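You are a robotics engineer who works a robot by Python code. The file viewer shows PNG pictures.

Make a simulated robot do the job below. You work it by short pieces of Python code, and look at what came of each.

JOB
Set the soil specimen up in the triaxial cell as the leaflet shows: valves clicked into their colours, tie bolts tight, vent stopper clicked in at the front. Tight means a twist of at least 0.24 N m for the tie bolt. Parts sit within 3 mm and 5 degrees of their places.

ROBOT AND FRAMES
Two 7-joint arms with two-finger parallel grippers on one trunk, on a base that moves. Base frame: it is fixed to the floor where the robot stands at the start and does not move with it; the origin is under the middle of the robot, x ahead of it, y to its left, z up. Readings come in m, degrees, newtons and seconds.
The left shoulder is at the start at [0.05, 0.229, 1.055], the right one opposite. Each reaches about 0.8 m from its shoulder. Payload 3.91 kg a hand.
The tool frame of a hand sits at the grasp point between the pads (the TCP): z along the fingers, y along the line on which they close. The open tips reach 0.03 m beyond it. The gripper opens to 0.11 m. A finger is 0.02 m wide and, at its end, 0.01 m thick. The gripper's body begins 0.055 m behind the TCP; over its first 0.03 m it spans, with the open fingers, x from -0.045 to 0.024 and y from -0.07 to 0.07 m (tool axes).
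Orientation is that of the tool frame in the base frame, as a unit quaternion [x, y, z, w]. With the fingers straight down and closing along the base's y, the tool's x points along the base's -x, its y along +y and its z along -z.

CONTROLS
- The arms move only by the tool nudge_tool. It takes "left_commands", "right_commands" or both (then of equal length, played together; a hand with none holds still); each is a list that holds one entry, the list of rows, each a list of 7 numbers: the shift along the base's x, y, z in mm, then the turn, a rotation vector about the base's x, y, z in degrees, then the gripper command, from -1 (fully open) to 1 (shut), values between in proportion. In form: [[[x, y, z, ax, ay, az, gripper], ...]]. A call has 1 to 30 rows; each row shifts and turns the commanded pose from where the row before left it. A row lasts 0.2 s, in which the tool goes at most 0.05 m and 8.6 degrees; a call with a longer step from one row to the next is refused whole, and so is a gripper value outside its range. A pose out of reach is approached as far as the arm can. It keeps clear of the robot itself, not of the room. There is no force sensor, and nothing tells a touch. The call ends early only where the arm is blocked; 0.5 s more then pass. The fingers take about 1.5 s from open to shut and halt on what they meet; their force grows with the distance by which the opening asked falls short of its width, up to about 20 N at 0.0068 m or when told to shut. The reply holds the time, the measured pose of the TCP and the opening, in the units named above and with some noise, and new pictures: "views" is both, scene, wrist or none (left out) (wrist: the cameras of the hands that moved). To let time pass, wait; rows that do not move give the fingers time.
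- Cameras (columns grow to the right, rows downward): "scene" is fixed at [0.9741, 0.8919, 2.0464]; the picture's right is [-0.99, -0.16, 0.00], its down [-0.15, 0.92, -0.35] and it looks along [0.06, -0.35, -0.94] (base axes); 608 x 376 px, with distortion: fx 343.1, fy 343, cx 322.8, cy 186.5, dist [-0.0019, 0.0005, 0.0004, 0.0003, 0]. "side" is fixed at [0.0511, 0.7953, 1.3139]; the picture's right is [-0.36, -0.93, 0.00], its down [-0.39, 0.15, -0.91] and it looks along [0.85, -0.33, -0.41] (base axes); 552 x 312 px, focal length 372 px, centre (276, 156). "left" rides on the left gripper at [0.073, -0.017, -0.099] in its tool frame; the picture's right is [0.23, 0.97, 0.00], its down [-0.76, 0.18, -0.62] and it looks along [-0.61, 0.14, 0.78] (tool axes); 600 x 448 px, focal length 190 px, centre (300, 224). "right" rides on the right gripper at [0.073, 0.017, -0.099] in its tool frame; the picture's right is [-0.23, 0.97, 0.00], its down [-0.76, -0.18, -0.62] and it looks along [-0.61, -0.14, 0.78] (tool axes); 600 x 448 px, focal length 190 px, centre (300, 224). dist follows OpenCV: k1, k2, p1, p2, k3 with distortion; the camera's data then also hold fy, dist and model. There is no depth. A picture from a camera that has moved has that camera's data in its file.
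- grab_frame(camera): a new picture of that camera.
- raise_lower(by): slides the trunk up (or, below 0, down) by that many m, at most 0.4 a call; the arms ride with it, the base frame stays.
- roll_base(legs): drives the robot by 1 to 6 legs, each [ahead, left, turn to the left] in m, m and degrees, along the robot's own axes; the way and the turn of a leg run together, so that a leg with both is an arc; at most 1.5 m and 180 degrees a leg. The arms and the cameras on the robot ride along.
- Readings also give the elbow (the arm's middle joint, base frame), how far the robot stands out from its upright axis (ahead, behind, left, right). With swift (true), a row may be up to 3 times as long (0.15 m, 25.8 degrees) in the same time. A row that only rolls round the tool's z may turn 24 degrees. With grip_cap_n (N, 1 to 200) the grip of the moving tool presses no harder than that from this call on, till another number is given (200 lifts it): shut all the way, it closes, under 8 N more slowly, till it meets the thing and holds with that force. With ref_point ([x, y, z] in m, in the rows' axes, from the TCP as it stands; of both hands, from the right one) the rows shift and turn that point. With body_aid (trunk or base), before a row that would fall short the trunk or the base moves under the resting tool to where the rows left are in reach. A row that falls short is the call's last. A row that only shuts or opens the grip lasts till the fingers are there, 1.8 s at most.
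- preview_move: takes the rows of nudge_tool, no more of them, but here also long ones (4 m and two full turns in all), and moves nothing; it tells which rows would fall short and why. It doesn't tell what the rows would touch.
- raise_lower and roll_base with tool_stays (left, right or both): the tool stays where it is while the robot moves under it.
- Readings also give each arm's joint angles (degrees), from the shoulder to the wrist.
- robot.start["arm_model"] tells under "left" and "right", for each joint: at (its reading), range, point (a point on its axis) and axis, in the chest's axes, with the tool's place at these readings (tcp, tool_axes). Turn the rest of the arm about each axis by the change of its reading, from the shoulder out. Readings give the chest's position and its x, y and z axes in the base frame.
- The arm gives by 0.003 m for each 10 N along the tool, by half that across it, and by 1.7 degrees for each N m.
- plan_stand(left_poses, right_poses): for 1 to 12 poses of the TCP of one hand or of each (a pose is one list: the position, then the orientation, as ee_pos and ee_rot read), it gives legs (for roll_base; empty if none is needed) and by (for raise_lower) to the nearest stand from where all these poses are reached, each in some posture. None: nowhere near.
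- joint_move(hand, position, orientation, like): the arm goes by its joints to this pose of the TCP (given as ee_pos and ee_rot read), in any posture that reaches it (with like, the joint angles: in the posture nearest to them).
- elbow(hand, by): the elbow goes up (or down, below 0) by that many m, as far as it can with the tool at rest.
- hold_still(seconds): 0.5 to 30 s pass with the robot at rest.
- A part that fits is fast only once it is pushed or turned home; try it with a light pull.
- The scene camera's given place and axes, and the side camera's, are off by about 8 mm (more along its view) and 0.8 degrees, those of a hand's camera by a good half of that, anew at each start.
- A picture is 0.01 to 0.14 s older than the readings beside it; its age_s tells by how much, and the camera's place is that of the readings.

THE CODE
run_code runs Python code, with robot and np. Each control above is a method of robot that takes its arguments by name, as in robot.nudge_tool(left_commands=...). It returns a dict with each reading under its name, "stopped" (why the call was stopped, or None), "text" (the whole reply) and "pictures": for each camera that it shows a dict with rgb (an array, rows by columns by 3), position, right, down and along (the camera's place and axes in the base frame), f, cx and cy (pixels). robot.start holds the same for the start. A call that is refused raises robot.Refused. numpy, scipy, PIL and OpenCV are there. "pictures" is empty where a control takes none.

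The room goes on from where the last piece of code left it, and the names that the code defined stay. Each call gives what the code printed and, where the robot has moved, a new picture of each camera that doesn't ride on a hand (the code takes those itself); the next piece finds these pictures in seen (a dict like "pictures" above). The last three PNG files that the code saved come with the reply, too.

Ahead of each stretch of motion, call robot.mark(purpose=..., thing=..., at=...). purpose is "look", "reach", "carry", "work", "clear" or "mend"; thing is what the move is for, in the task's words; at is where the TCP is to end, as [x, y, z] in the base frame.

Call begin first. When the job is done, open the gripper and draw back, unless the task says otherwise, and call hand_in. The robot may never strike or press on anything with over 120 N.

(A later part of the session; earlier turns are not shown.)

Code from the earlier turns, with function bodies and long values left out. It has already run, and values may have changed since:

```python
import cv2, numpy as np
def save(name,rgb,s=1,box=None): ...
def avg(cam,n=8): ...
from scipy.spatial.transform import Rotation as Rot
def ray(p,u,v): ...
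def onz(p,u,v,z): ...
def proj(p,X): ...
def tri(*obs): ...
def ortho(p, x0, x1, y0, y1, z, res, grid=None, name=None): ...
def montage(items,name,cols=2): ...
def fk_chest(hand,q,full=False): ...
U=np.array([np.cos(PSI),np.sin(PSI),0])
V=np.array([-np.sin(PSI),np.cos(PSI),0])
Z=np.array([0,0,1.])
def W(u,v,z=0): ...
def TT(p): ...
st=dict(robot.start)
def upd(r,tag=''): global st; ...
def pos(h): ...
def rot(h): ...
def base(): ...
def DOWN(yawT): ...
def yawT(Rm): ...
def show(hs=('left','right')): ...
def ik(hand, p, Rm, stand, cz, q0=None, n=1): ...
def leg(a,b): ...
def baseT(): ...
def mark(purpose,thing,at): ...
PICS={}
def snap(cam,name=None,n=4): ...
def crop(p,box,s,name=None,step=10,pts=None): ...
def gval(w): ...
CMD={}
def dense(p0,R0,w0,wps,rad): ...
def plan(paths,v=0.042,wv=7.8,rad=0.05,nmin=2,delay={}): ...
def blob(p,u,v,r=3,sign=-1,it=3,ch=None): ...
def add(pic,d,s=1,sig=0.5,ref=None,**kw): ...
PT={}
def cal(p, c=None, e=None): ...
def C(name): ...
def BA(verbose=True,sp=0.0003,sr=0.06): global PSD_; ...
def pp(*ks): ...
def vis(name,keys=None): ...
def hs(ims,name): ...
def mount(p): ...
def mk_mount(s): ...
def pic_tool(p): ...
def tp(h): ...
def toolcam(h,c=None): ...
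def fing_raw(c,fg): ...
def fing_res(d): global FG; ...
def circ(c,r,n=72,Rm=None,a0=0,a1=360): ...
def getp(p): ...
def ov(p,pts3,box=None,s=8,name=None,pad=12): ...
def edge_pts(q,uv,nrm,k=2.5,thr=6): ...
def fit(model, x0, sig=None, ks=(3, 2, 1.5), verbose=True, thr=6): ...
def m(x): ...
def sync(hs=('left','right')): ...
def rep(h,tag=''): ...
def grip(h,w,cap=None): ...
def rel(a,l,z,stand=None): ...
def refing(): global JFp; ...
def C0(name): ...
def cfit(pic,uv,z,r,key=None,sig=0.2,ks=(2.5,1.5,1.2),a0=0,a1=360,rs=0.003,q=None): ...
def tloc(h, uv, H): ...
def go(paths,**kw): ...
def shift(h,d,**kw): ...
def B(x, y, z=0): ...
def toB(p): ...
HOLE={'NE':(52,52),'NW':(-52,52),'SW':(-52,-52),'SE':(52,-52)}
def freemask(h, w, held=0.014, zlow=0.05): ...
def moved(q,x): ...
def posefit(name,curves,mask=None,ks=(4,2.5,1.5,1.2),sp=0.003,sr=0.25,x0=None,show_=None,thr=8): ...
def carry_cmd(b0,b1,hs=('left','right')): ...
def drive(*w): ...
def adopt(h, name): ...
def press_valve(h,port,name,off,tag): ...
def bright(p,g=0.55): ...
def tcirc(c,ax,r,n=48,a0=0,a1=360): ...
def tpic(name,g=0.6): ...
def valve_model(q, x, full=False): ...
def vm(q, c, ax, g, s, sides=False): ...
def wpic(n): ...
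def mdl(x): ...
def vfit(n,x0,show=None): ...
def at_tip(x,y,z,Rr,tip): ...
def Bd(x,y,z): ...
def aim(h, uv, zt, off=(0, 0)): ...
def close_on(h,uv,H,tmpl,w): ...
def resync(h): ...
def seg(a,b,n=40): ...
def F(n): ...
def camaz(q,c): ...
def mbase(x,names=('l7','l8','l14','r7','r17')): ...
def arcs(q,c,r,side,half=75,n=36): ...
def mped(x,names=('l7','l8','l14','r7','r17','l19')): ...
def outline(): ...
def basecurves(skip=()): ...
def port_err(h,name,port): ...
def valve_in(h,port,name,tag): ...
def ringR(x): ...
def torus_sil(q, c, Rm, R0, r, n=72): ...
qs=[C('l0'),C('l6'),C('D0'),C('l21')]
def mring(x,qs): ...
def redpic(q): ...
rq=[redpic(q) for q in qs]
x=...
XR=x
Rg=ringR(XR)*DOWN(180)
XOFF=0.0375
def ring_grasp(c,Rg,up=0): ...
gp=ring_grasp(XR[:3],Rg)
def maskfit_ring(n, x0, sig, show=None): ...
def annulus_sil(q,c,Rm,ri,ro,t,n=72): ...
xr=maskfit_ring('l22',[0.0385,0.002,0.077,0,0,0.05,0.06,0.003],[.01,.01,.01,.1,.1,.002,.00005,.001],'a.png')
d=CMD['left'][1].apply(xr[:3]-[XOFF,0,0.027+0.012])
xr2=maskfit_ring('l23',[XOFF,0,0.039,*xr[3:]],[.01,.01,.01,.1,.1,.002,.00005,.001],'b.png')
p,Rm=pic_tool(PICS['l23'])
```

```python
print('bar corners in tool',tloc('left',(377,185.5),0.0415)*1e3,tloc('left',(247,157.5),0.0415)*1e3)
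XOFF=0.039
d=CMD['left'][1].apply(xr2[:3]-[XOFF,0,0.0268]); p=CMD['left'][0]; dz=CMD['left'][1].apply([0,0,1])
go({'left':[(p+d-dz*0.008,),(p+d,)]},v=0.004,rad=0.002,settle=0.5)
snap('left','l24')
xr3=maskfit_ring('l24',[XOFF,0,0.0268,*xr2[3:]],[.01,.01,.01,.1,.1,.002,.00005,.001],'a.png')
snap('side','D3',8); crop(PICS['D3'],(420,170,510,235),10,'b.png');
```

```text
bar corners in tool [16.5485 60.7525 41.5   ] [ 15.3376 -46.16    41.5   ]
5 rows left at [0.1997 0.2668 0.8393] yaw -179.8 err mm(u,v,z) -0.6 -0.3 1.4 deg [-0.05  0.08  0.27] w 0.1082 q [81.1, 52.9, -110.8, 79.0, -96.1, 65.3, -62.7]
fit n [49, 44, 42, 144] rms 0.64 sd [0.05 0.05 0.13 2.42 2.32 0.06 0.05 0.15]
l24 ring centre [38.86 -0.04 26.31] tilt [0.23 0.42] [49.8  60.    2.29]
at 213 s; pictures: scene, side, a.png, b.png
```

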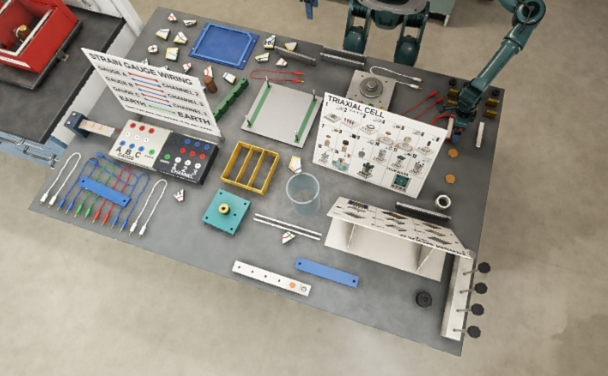

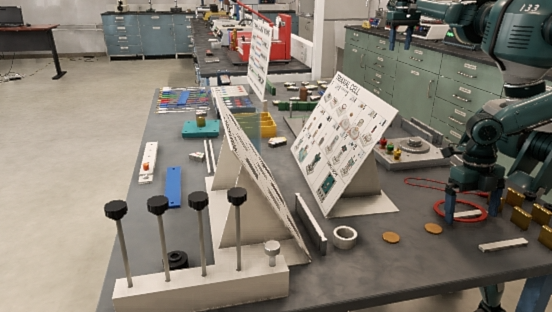

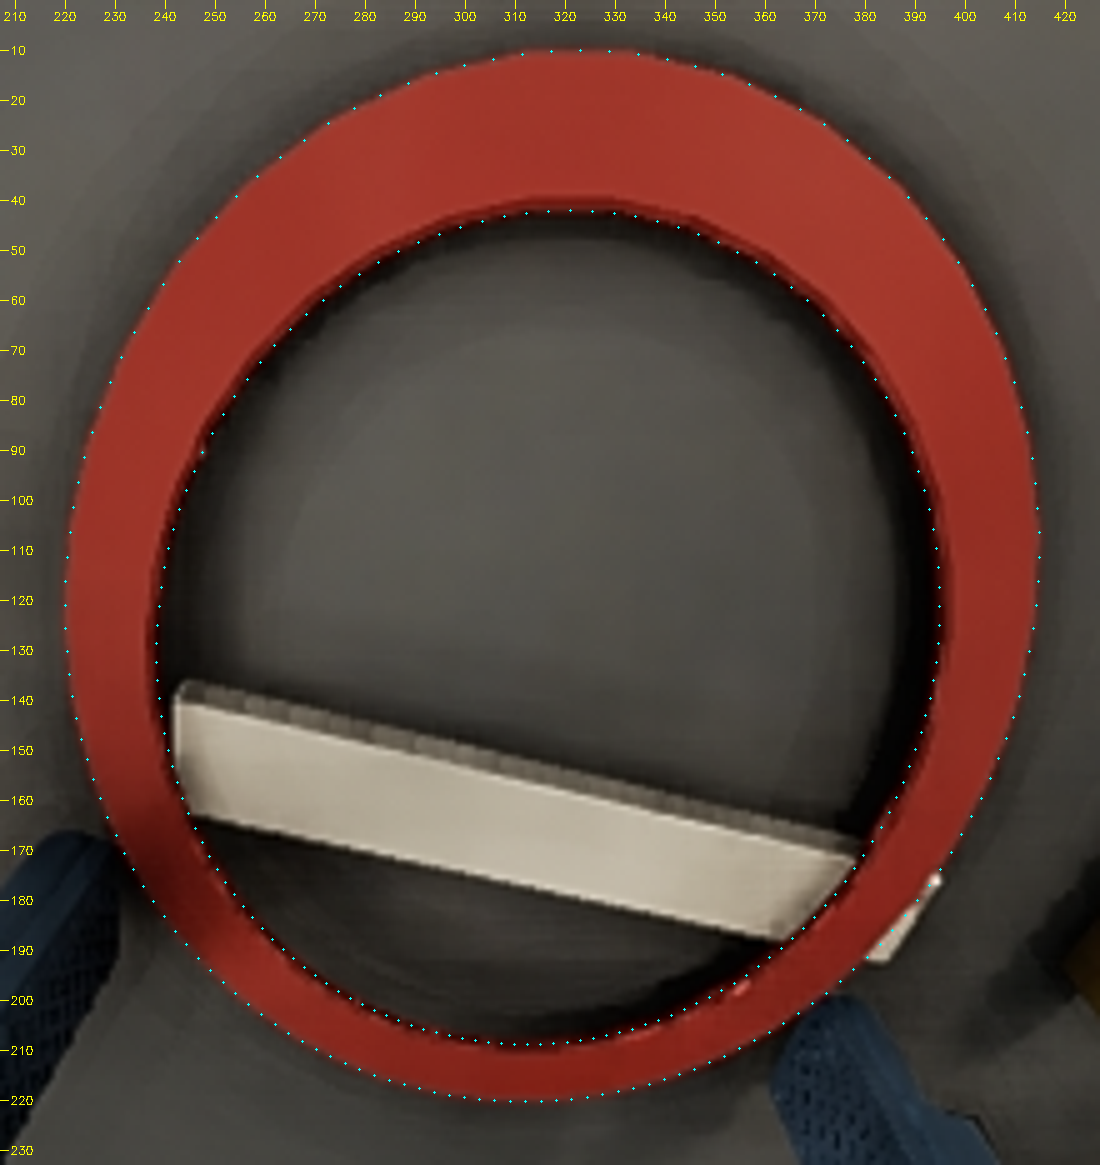

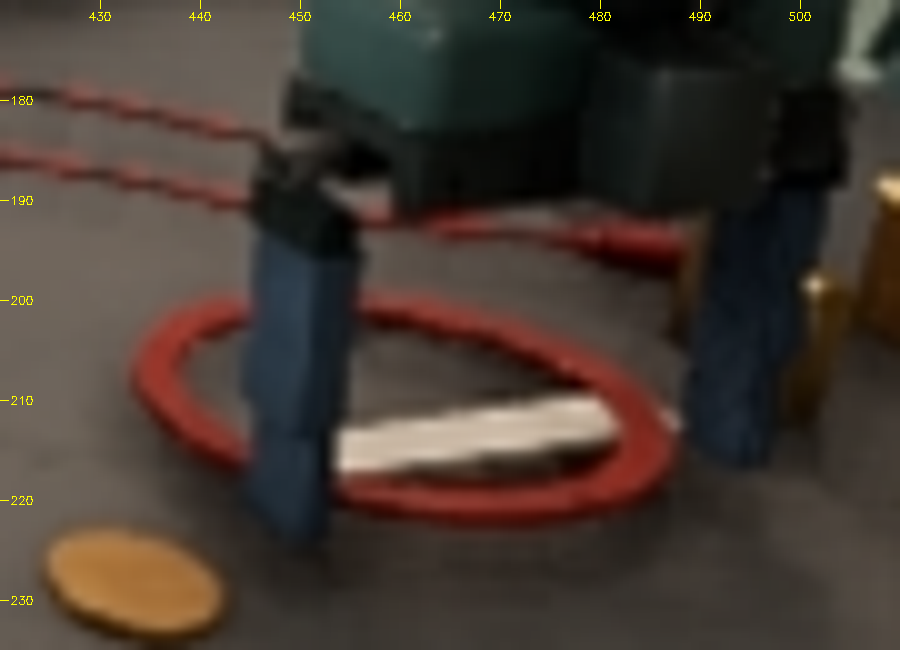

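```python
grip('left',0.0,cap=12)
snap('left','l25'); xr4=maskfit_ring('l25',xr3,[.01,.01,.01,.1,.1,.002,.00005,.001])
mark('carry','gasket ring',B(-39,0,31))
shift('left',Z*0.03,v=0.012)
snap('left','l26'); xr5=maskfit_ring('l26',xr4,[.01,.01,.01,.1,.1,.002,.00005,.001],'a.png')
snap('side','D4',8); crop(PICS['D4'],(420,160,510,235),10,'b.png');
```

```text
grip left at [0.1992 0.2673 0.8373] yaw -179.7 err mm(u,v,z) -1.1 0.3 -0.5 deg [-0.35 -0.1   0.38] w 0.0001 q [81.0, 52.7, -110.7, 78.6, -95.8, 65.6, -63.1]
fit n [2, 2, 3, 3] rms 0.72 sd [ 0.91  0.69  0.67 34.59 52.5   0.33  0.05  0.92]
l25 ring centre [40.41  0.59 28.37] tilt [1.25 0.11] [49.61 60.    2.2 ]
5 rows left at [0.2    0.267  0.8705] yaw -179.7 err mm(u,v,z) -0.3 -0.0 2.7 deg [-0.35 -0.05  0.34] w 0.0001 q [84.3, 54.8, -109.6, 82.0, -95.4, 69.5, -62.7]
fit n [2, 2, 2, 2] rms 0.55 sd [ 0.72  0.72  1.59 43.91 40.18  0.32  0.05  0.92]
l26 ring centre [44.63  2.91 32.45] tilt [ 5.13 -6.54] [49.86 60.    1.66]
at 218 s; pictures: scene, side, a.png, b.png
```

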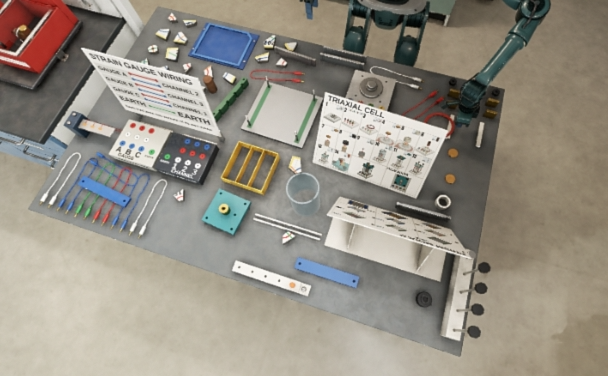

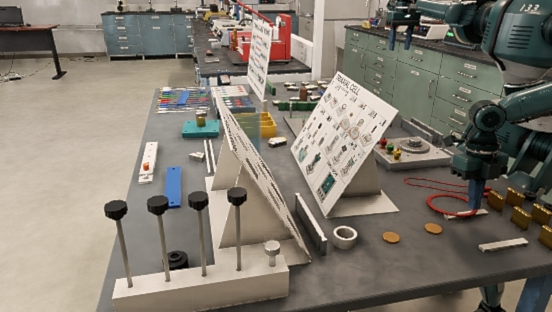

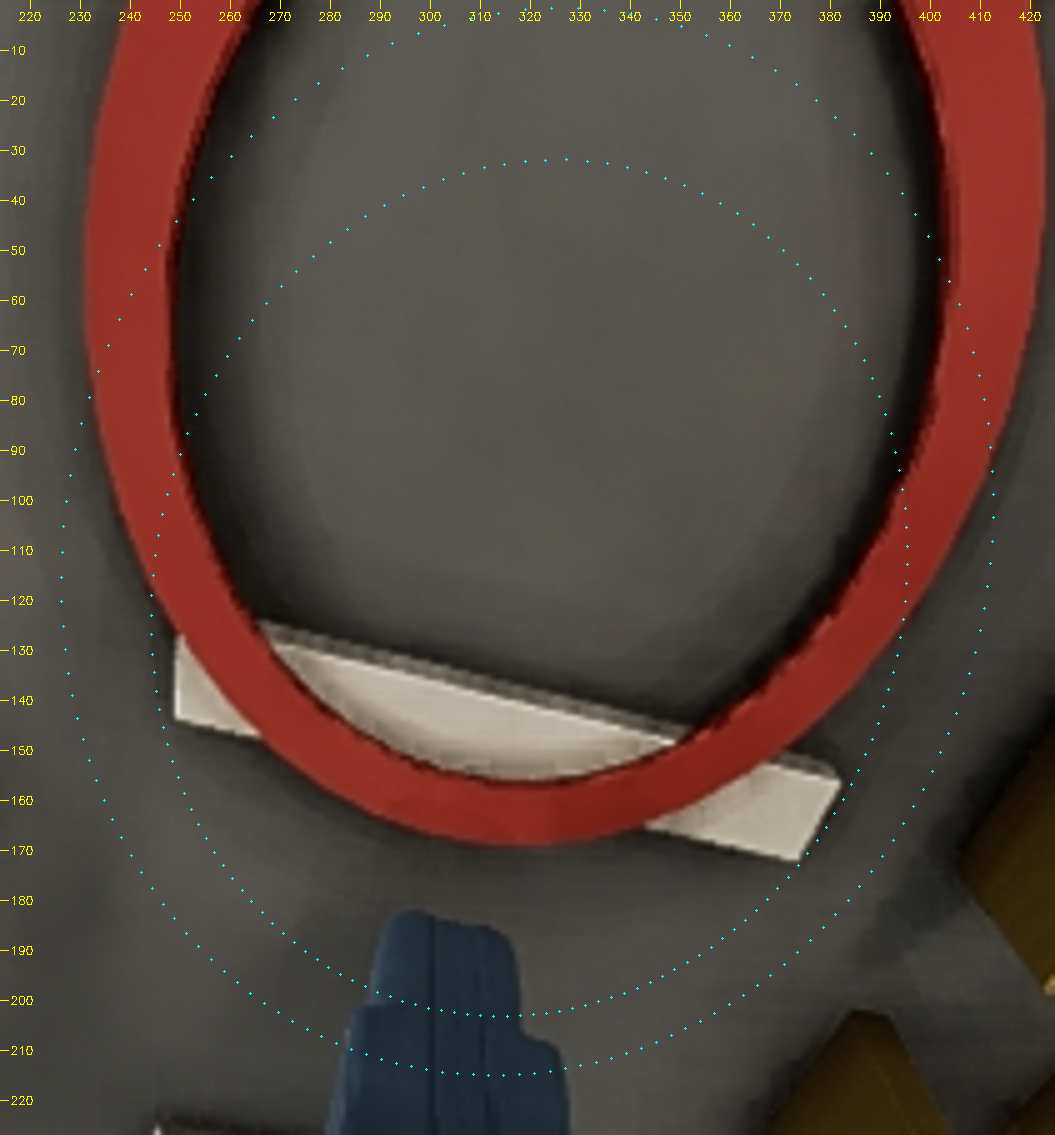

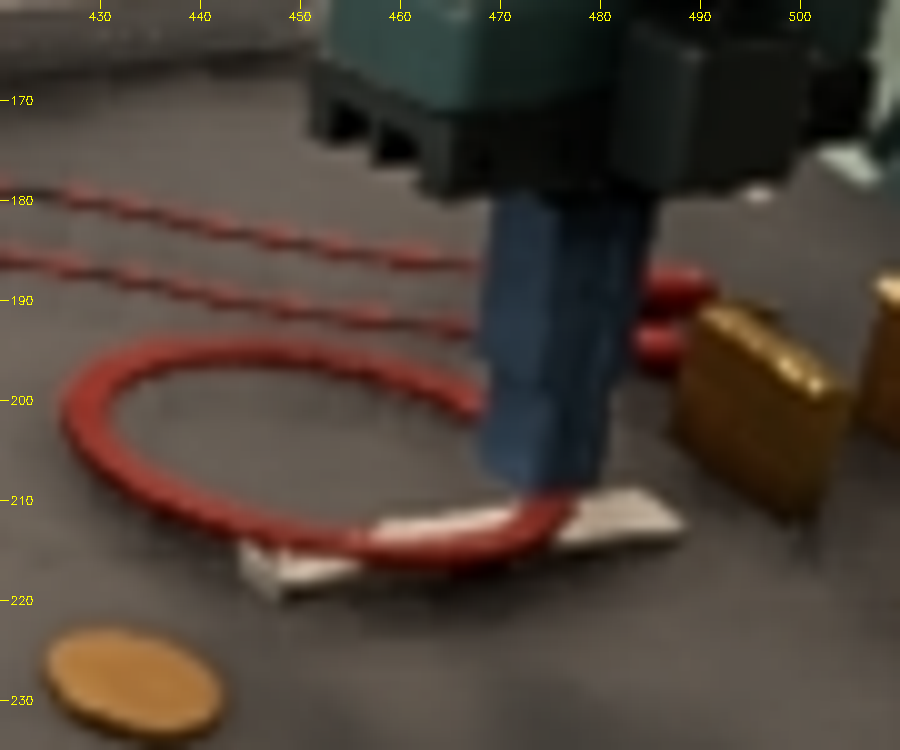

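```python
xr5=maskfit_ring('l26',[0.0745,0.001,0.056,0,-0.035,0.05,0.06,0.0025],[.01,.01,.01,.1,.1,.002,.00005,.001])
xr5=maskfit_ring('l26',xr5,[.01,.01,.01,.1,.1,.002,.00005,.001],'a.png')
p,Rm=pic_tool(PICS['l26']); c=p+Rm.apply(xr5[:3]); n=Rm.apply(Rot.from_rotvec([*xr5[3:5],0]).apply([0,0,-1])); print('centre',TT(c),'normal',np.degrees([n@U,n@V]))
for uv in((465,90),(470,122),(450,20),(485,135)): print('plug',TT(onz(C0('l22'),*uv,0.805)))
for uv in((425,129),(398,170)): print('block',TT(onz(C0('l22'),*uv,0.80)))
save('b.png',PICS['l26']['rgb'],2)
```

```text
fit n [101, 109] rms 0.54 sd [0.15 0.14 0.22 7.15 6.54 0.13 0.05 0.38]
l26 ring centre [71.81 -1.45 55.15] tilt [1.57 1.96] [49.99 60.    2.54]
fit n [101, 109] rms 0.56 sd [0.15 0.14 0.22 7.14 6.53 0.13 0.05 0.37]
l26 ring centre [71.84 -1.42 55.12] tilt [1.66 1.91] [50.   60.    2.54]
centre [0.2653 0.2675 0.8077] normal [ 4.4304 -0.3926]
plug [0.2921 0.1614 0.805 ]
plug [0.2743 0.1383 0.805 ]
plug [0.3203 0.2013 0.805 ]
plug [0.2687 0.1162 0.805 ]
block [0.2594 0.1682 0.8   ]
block [0.2173 0.1676 0.8   ]
at 218 s; pictures: a.png, b.png
```

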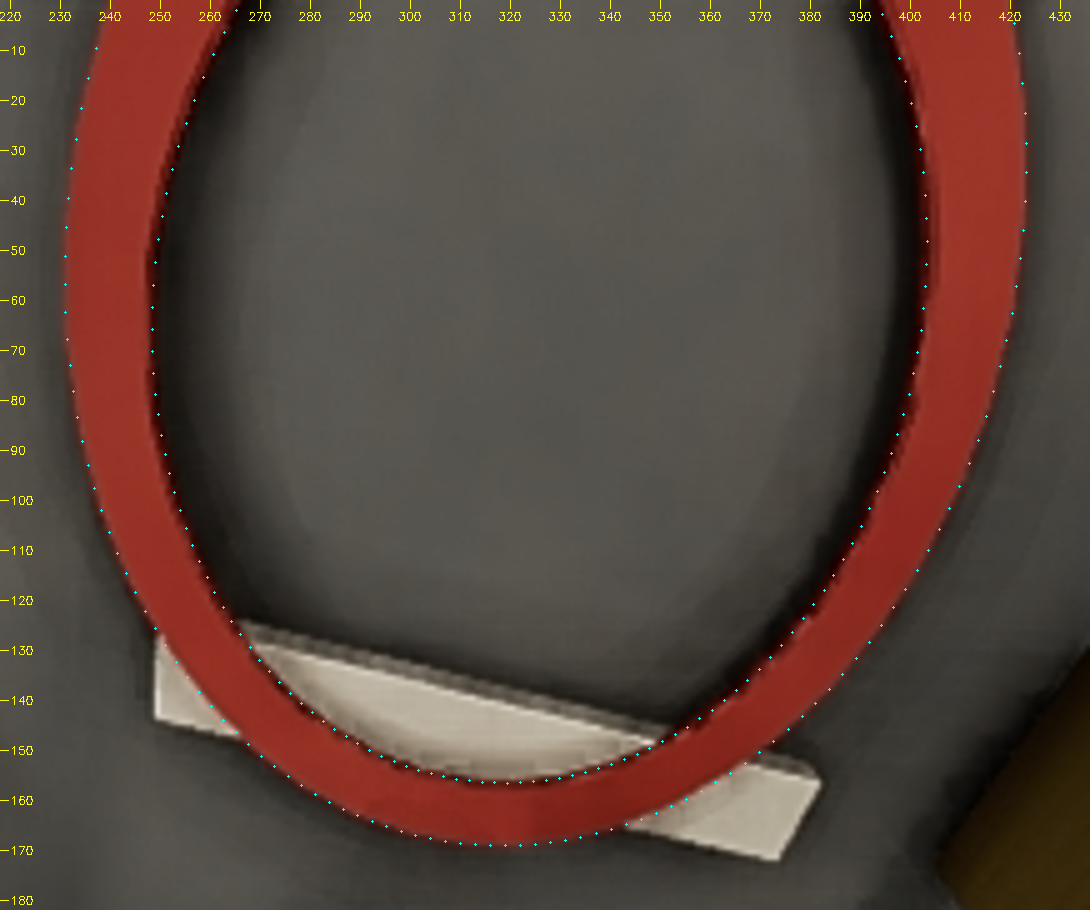

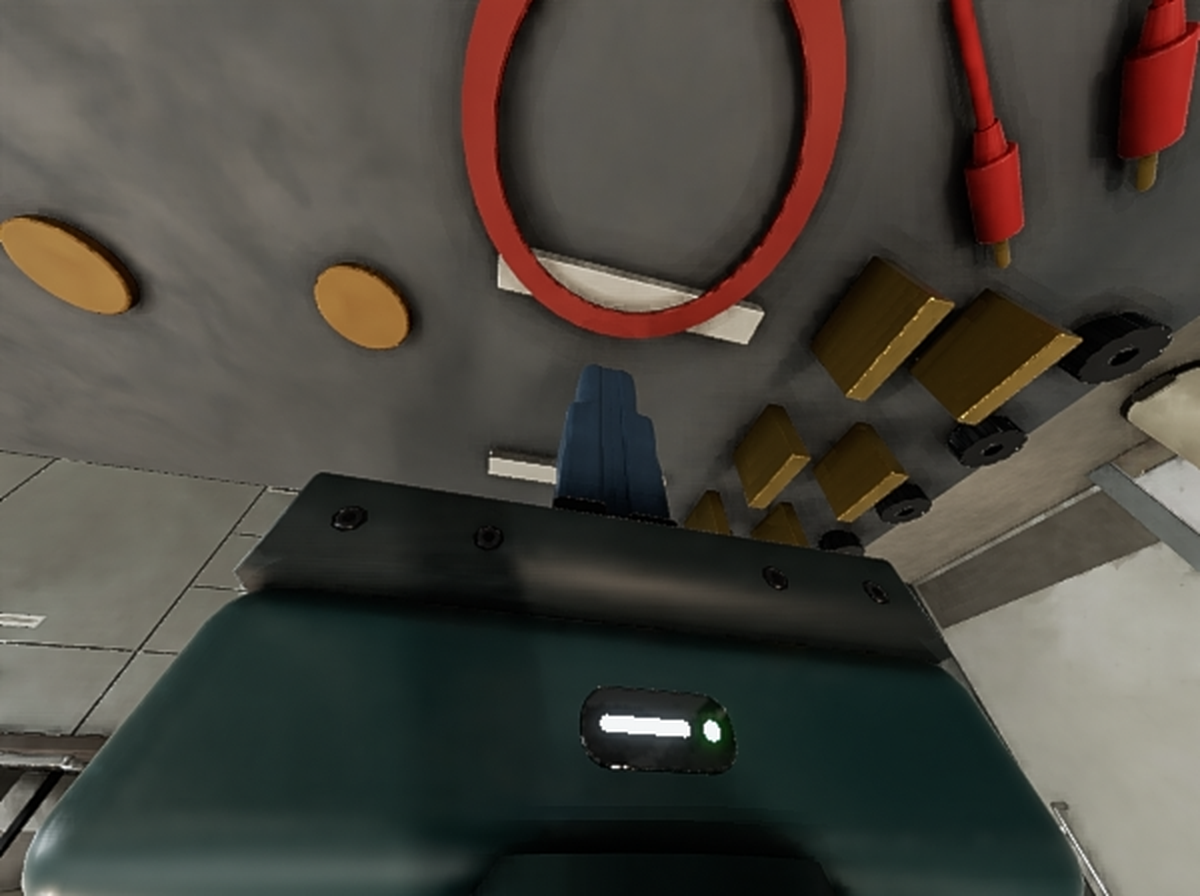

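```python
Rg=Rot.from_rotvec(V*np.radians(4.4)+U*np.radians(0.5))*DOWN(180)
cC=CMD['left'][0]+CMD['left'][1].apply(xr5[:3])
RT=np.array([0,-0.0548,0.0272])
gp=cC-Rg.apply(RT); print(TT(gp))
mark('mend','gasket ring',gp)
go({'left':[(gp+Z*0.035,Rg,0.026),(gp+Z*0.010,)]},v=0.02,rad=0.015,settle=0.5)
snap('left','l27'); xr6=maskfit_ring('l27',[*(RT+[0,0,0.01]),0,0,0.05,0.06,0.0025],[.01,.01,.01,.03,.03,.002,.00005,.001],'a.png')
```

```text
[0.2676 0.2125 0.8317]
7 rows left at [0.2655 0.2122 0.8439] yaw -179.7 err mm(u,v,z) -2.0 -0.3 2.2 deg [-0.49  0.11  0.34] w 0.026 q [83.5, 56.8, -113.7, 99.2, -102.8, 65.0, -45.5]
fit n [53, 66, 46, 66] rms 0.55 sd [0.07 0.05 0.16 2.11 1.76 0.06 0.05 0.14]
l27 ring centre [  1.93 -54.57  35.69] tilt [-0.06 -0.3 ] [49.8  60.    1.26]
at 221 s; pictures: scene, side, a.png
```

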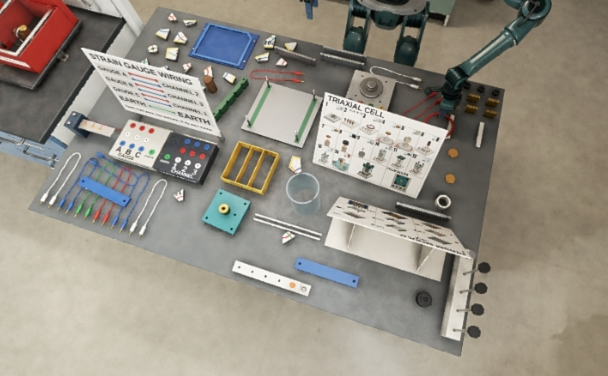

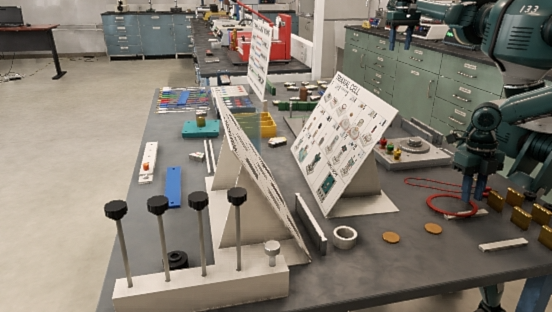

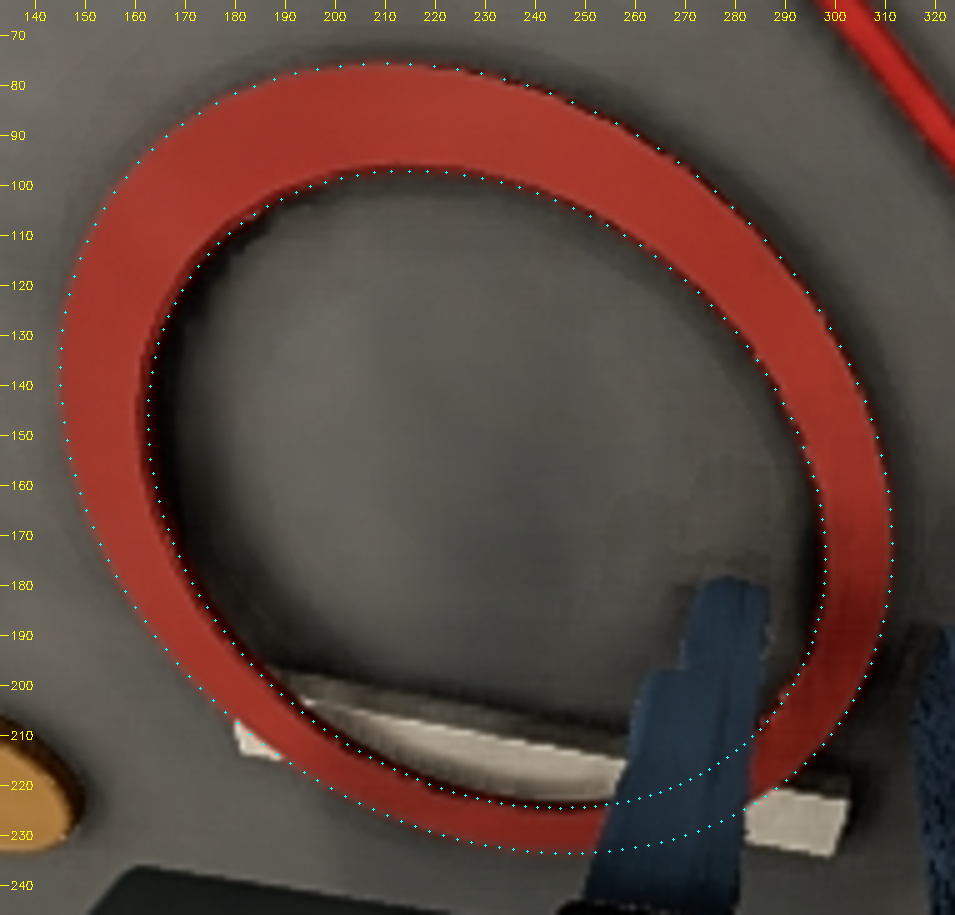

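```python
d=CMD['left'][1].apply([xr6[0],xr6[1]-RT[1],0.0098])
go({'left':[(CMD['left'][0]+d,None,0.018)]},v=0.005)
grip('left',0.0,cap=200)
snap('left','l28'); xr7=maskfit_ring('l28',[*RT,0,0,0.05,0.06,0.0025],[.01,.01,.01,.03,.03,.002,.00005,.0003])
if 0.005<st['left_gripper_width']<0.013:
    mark('carry','gasket ring',B(0,-55,42))
    shift('left',Z*0.03,v=0.012)
    snap('left','l29'); xr8=maskfit_ring('l29',xr7,[.01,.01,.01,.05,.05,.002,.00005,.0003],'a.png')
```

```text
4 rows left at [0.2669 0.2125 0.8323] yaw -179.7 err mm(u,v,z) -1.8 0.1 0.6 deg [-0.51  0.1   0.32] w 0.018 q [82.2, 56.0, -113.9, 98.1, -103.3, 63.9, -45.3]
grip left at [0.2668 0.2124 0.8323] yaw -179.7 err mm(u,v,z) -1.9 0.1 0.6 deg [-0.5   0.1   0.34] w 0.0092 q [82.2, 56.0, -113.9, 98.1, -103.3, 63.9, -45.3]
fit n [34, 73, 33, 70] rms 0.62 sd [0.07 0.07 0.18 2.23 1.97 0.06 0.05 0.12]
l28 ring centre [  0.49 -54.1   25.65] tilt [ 0.34 -0.35] [49.92 60.    1.42]
5 rows left at [0.2688 0.2126 0.862 ] yaw -179.8 err mm(u,v,z) 0.1 0.2 0.2 deg [-0.58  0.1   0.26] w 0.0092 q [85.3, 58.0, -112.4, 101.2, -101.7, 67.8, -45.6]
fit n [34, 73, 33, 75] rms 0.59 sd [0.07 0.06 0.18 2.21 1.93 0.06 0.05 0.12]
l29 ring centre [  0.47 -54.21  26.29] tilt [ 0.39 -0.2 ] [49.92 60.    2.32]
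at 224 s; pictures: scene, side, a.png
```

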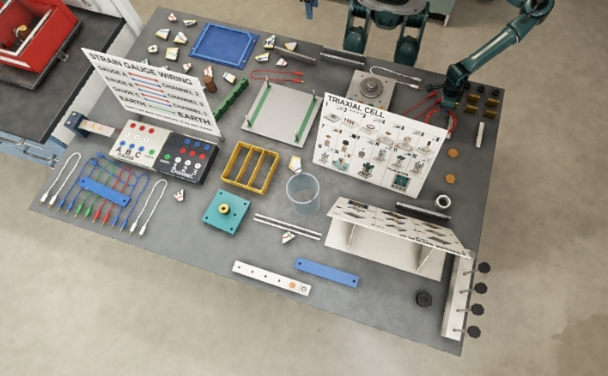

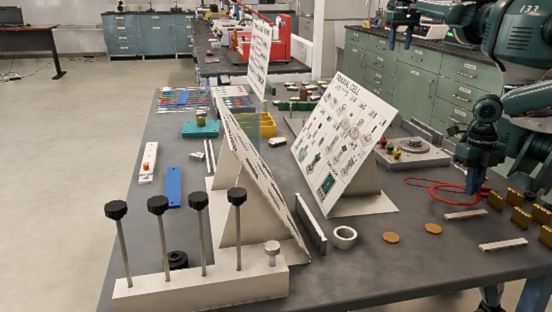

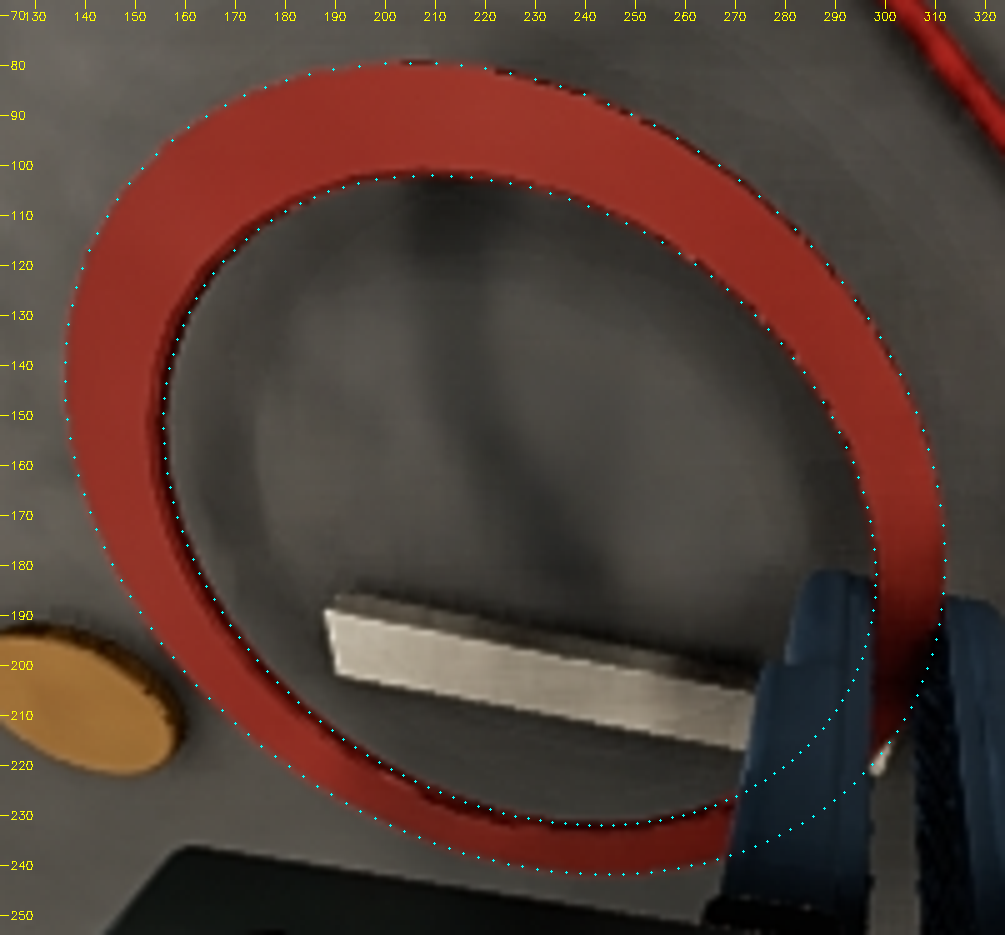

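```python
RT=np.array([0.0005,-0.0545,0.0268])
Rp=Rot.from_rotvec(U*np.radians(-7))*DOWN(180)
def at_pt(X,Rr,off): return np.asarray(X)-Rr.apply(off)
fin=at_pt(B(0,-0.3,11.3),Rp,RT)
mark('carry','gasket ring',fin)
go({'left':[(CMD['left'][0]+Z*0.06+U*0.03,),(fin+Z*0.065,Rp),(fin+Z*0.014,)]},rad=0.04,v=0.035,settle=0.5)
snap('left','l30')
def holes_outline(): return [circ(B(*xy),0.0042,24) for xy in HOLE.values()]+outline()
p,Rm=posefit('l30',holes_outline(),show_='a.png')
xr9=maskfit_ring('l30',xr8,[.01,.01,.01,.05,.05,.002,.00005,.0003]); print('ring centre in base',toB(p+Rm.apply(RT)))
```

```text
13 rows left at [0.571  0.139  0.8862] yaw -179.9 err mm(u,v,z) -0.6 0.4 1.1 deg [-0.26 -0.    0.05] w 0.0092 q [82.2, 18.0, -105.7, 105.1, -94.8, 75.1, -5.0]
l30 TCP in base frame [ -0.93 -51.83  58.95] tilt(u,v) 0.02 -7.20 yaw 179.95 | read [ -0.5 -48.7  62.5] n 115 med px 0.13
fit n [34, 73, 33, 75] rms 0.57 sd [0.07 0.07 0.18 2.2  1.93 0.06 0.05 0.11]
l30 ring centre [  0.18 -54.28  26.33] tilt [ 0.49 -0.46] [50.13 60.    1.32]
ring centre in base [-0.1966 -1.132  25.5128]
at 227 s; pictures: scene, side, a.png
```

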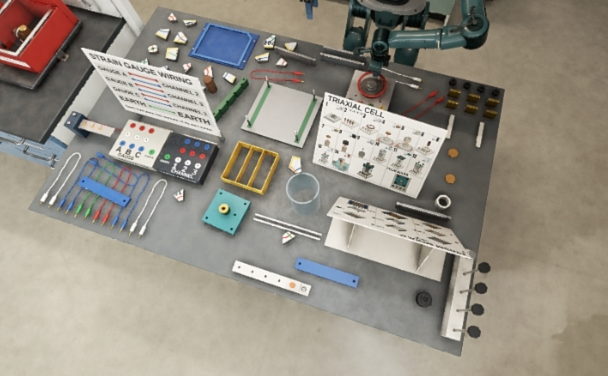

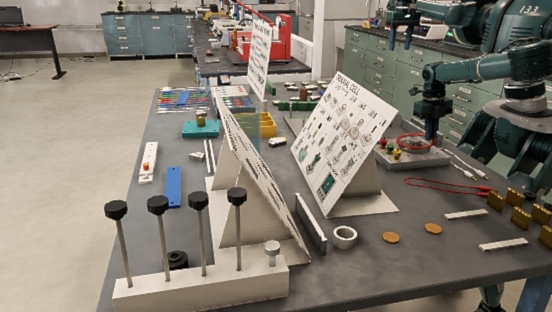

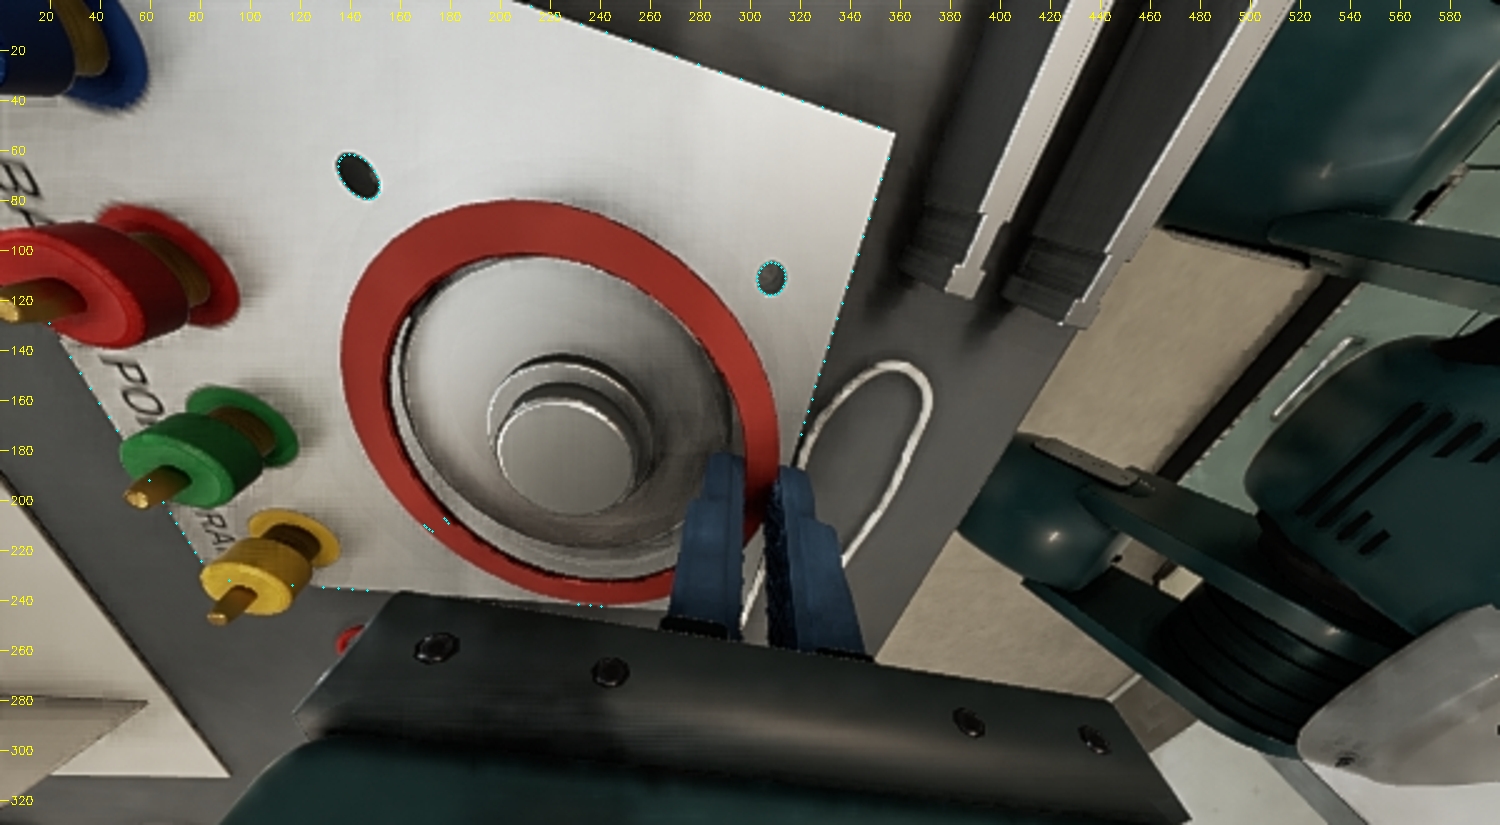

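```python
p0=CMD['left'][0]
go({'left':[(p0+Bd(0.3,1.2,-5),),(p0+Bd(0.3,1.2,-14.0),)]},v=0.005,rad=0.002,settle=0.5)
snap('left','l31'); p,Rm=posefit('l31',holes_outline())
xr10=maskfit_ring('l31',xr9,[.01,.01,.01,.05,.05,.002,.00005,.0003]); print('ring centre in base',toB(p+Rm.apply(RT)),toB(p+Rm.apply(xr10[:3])),st['chest axes'][2])
crop(PICS['l31'],(120,60,350,270),5,'a.png');
```

```text
5 rows left at [0.5718 0.1397 0.8721] yaw -180.0 err mm(u,v,z) -0.1 -0.1 0.9 deg [-0.18 -0.1   0.02] w 0.0092 q [80.9, 17.6, -106.6, 103.8, -96.0, 74.1, -5.5]
l31 TCP in base frame [ -0.91 -50.62  46.27] tilt(u,v) -0.00 -7.17 yaw 179.94 | read [  0.3 -48.   48.4] n 128 med px 0.12
fit n [34, 73, 33, 75] rms 0.73 sd [0.07 0.07 0.19 2.43 2.01 0.07 0.05 0.12]
l31 ring centre [  0.24 -54.26  25.67] tilt [ 0.83 -0.31] [50.1  60.    0.26]
ring centre in base [-0.1768  0.1018 12.8638] [-0.4395  0.0019 14.0117] [0.0, 0.0, 1.0]
at 229 s; pictures: scene, side, a.png
```

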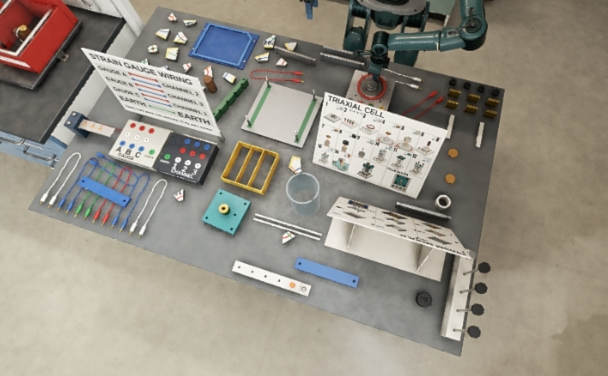

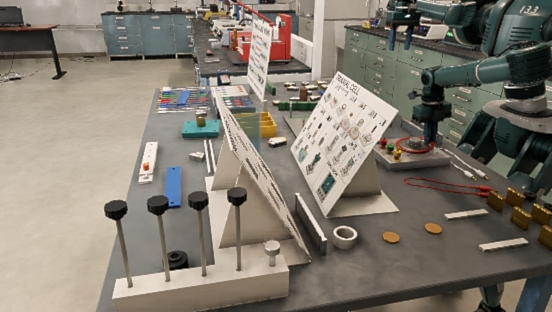

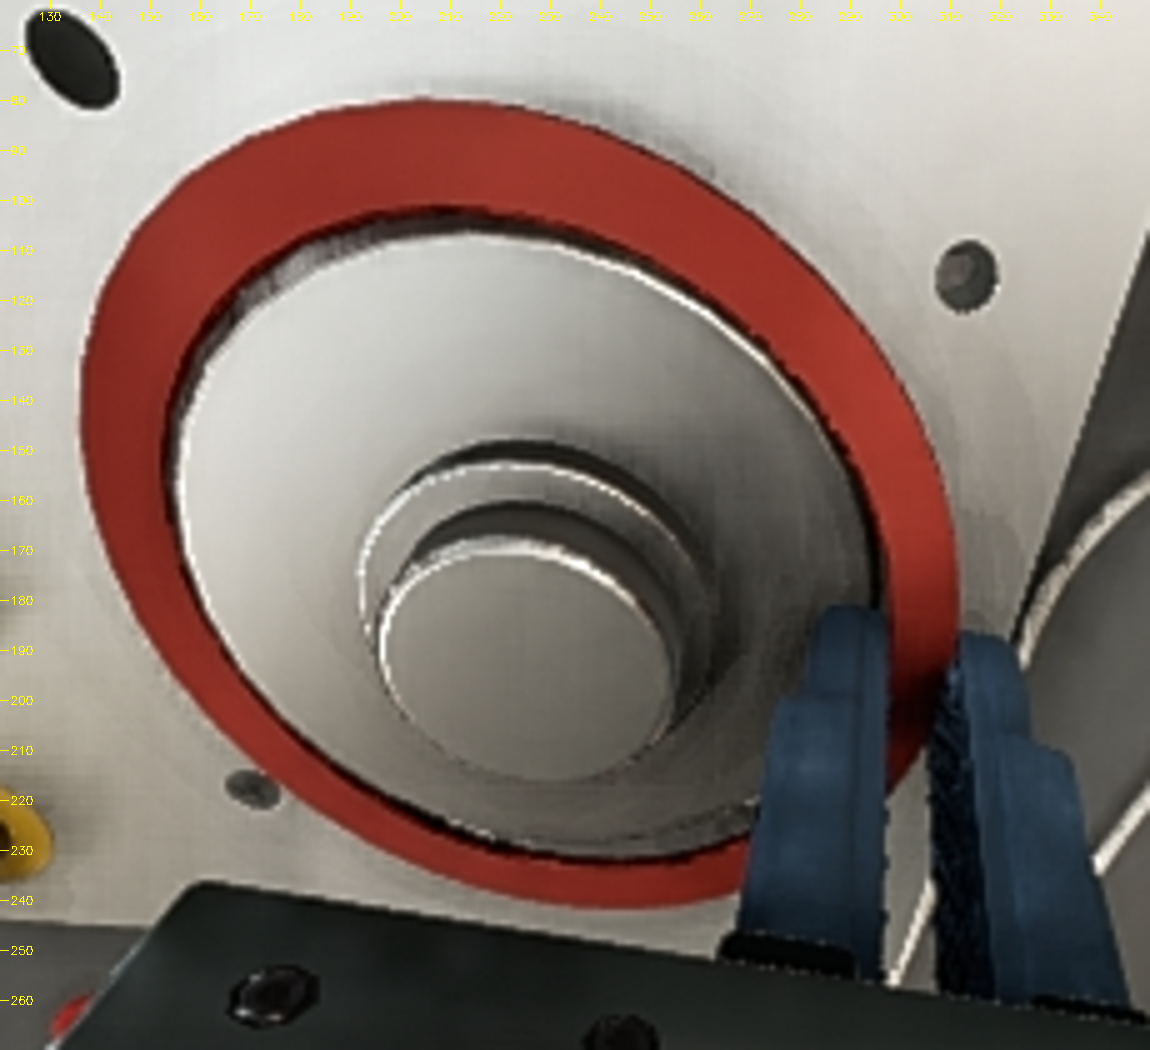

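```python
shift('left',Bd(0.2,0,-2.0),quiet=True)
mark('clear','gasket ring',CMD['left'][0]+Z*0.05)
grip('left',0.022)
snap('left','l32'); p,Rm=posefit('l32',holes_outline())
ov(F('l32'),[circ(B(0,0,3),0.06),circ(B(0,0,3),0.05)],(120,60,350,270),5,'a.png');
```

```text
grip left at [0.5715 0.1376 0.8726] yaw -180.0 err mm(u,v,z) -0.6 -2.1 3.5 deg [-0.7   0.01  0.05] w 0.0208 q [80.7, 17.5, -106.6, 103.8, -95.7, 74.2, -5.5]
l32 TCP in base frame [ -0.56 -53.89  45.66] tilt(u,v) -0.06 -7.70 yaw 179.94 | read [ -0.  -50.   48.9] n 126 med px 0.12
at 230 s; pictures: scene, side, a.png
```

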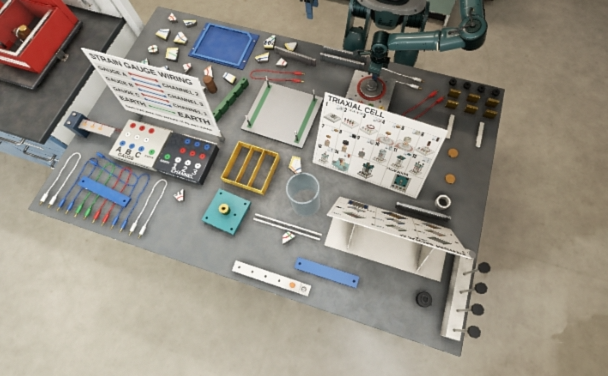

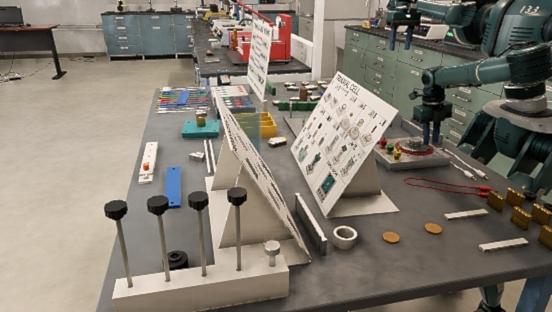

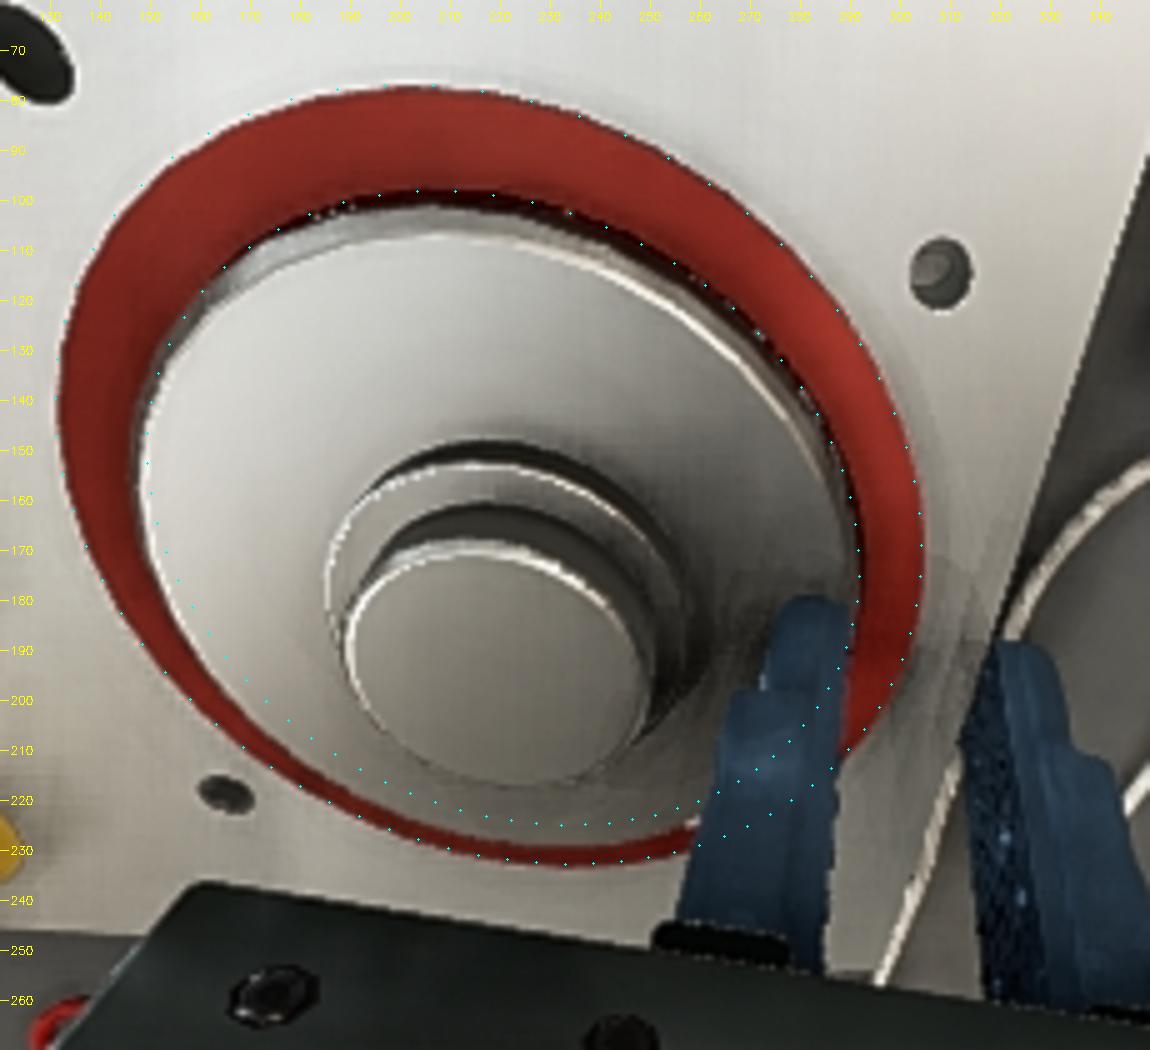

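```python
def cyl_sil(q,c,r,h,n=60,Rm=None):
    # outline of an upright cylinder whose top centre is c
    P=circ(np.zeros(3),1,n,Rm); nz=Z if Rm is None else Rm.apply(Z); d=q['position']-(c+r*P); s=(np.tanh(((d*P).sum(1)/np.linalg.norm(d,axis=1))*40)[:,None]+1)/2
    return c+r*P-s*nz*h
def chpic(q,w,g=2):
    q=dict(q); v=np.clip((q['rgb'].astype(float)@np.array(w,float))*g,0,255); q['rgb']=np.repeat(v[...,None],3,2).astype(np.uint8); return q
names=('l21','l26','l6','l0','l22')
qs=[chpic(C0(n),[1,0,-1]) for n in names]
def mst(x): return [(q,cyl_sil(q,np.array([x[5+2*i]+x[0],x[6+2*i]+x[1],x[2]]),x[3],x[4])) for i,q in enumerate(qs)]
x=fit(mst,[*PT['stone1'][:2],0.8045,0.018,0.004]+[0]*10,[.01,.01,.005,.003,.002]+[.0008]*10,ks=(3,2,1.5),thr=15); print(TT(x[:3]),x[3:5],x[5:]*1e3); XS=x
hs([ov(C0(n),[P],None,8) for n,(q,P) in zip(names,mst(x))],'a.png')
gp=np.array([*x[:2],0.8312])
go({'left':[(CMD['left'][0]+Z*0.07,),(W(0.26,0.27,0.93),DOWN(180),0.055),(gp+Z*0.04,),(gp,)]},pv=True)
print(ik('left',gp,DOWN(180),baseT(),1.205),ik('left',gp,DOWN(180),baseT(),1.14))
```

```text
fit n [60, 60, 60, 60, 60] rms 0.45 sd [0.39 0.47 0.59 0.08 0.24 0.4  0.39 0.4  0.37 0.4  0.39 0.67 0.44 0.4  0.37]
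[0.1871 0.3718 0.804 ] [0.0186 0.0011] [ 0.3192  1.7232 -0.9862  0.3806 -0.5455 -0.4421 -0.0673 -0.1495  1.2855 -1.5106]
15 rows every row is in reach
(array([ 73.,  32., -96.,  32., -85.,  70., -93.]), np.float64(0.0), np.float64(0.0), array([0.221, 0.091, 1.123])) (array([ 81.,  38., -98.,  44., -85.,  75., -87.]), np.float64(0.0), np.float64(0.0), array([0.192, 0.081, 1.095]))
at 230 s; pictures: scene, side
```

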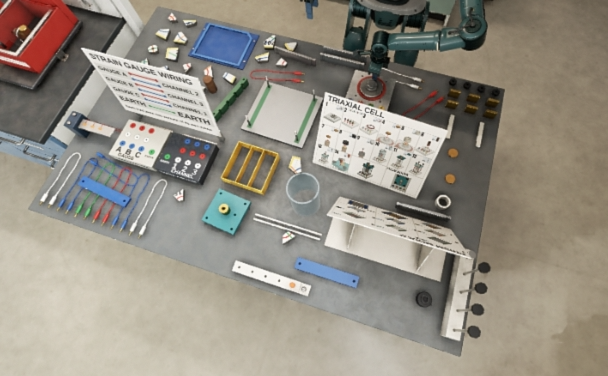

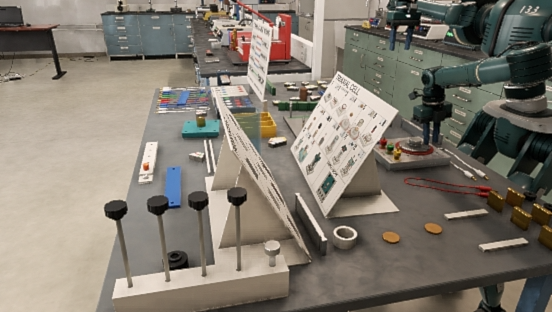

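```python
mark('reach','porous stone',gp)
go({'left':[(CMD['left'][0]+Z*0.07,),(W(0.26,0.27,0.93),DOWN(180),0.052),(gp+Z*0.05,),(gp+Z*0.022,)]},rad=0.04,settle=0.5)
snap('left','l33',8); snap('side','D5',8)
hs([crop(PICS['l33'],(265,150,340,225),9),crop(PICS['D5'],(410,195,460,245),12)],'a.png'); save('b.png',PICS['l33']['rgb'],2)
```

```text
15 rows left at [0.1853 0.3727 0.8538] yaw 179.9 err mm(u,v,z) -1.8 0.9 0.6 deg [-0.39  0.08 -0.05] w 0.052 q [76.6, 33.2, -99.7, 35.4, -82.7, 71.4, -90.9]
at 234 s; pictures: scene, side, a.png, b.png
```

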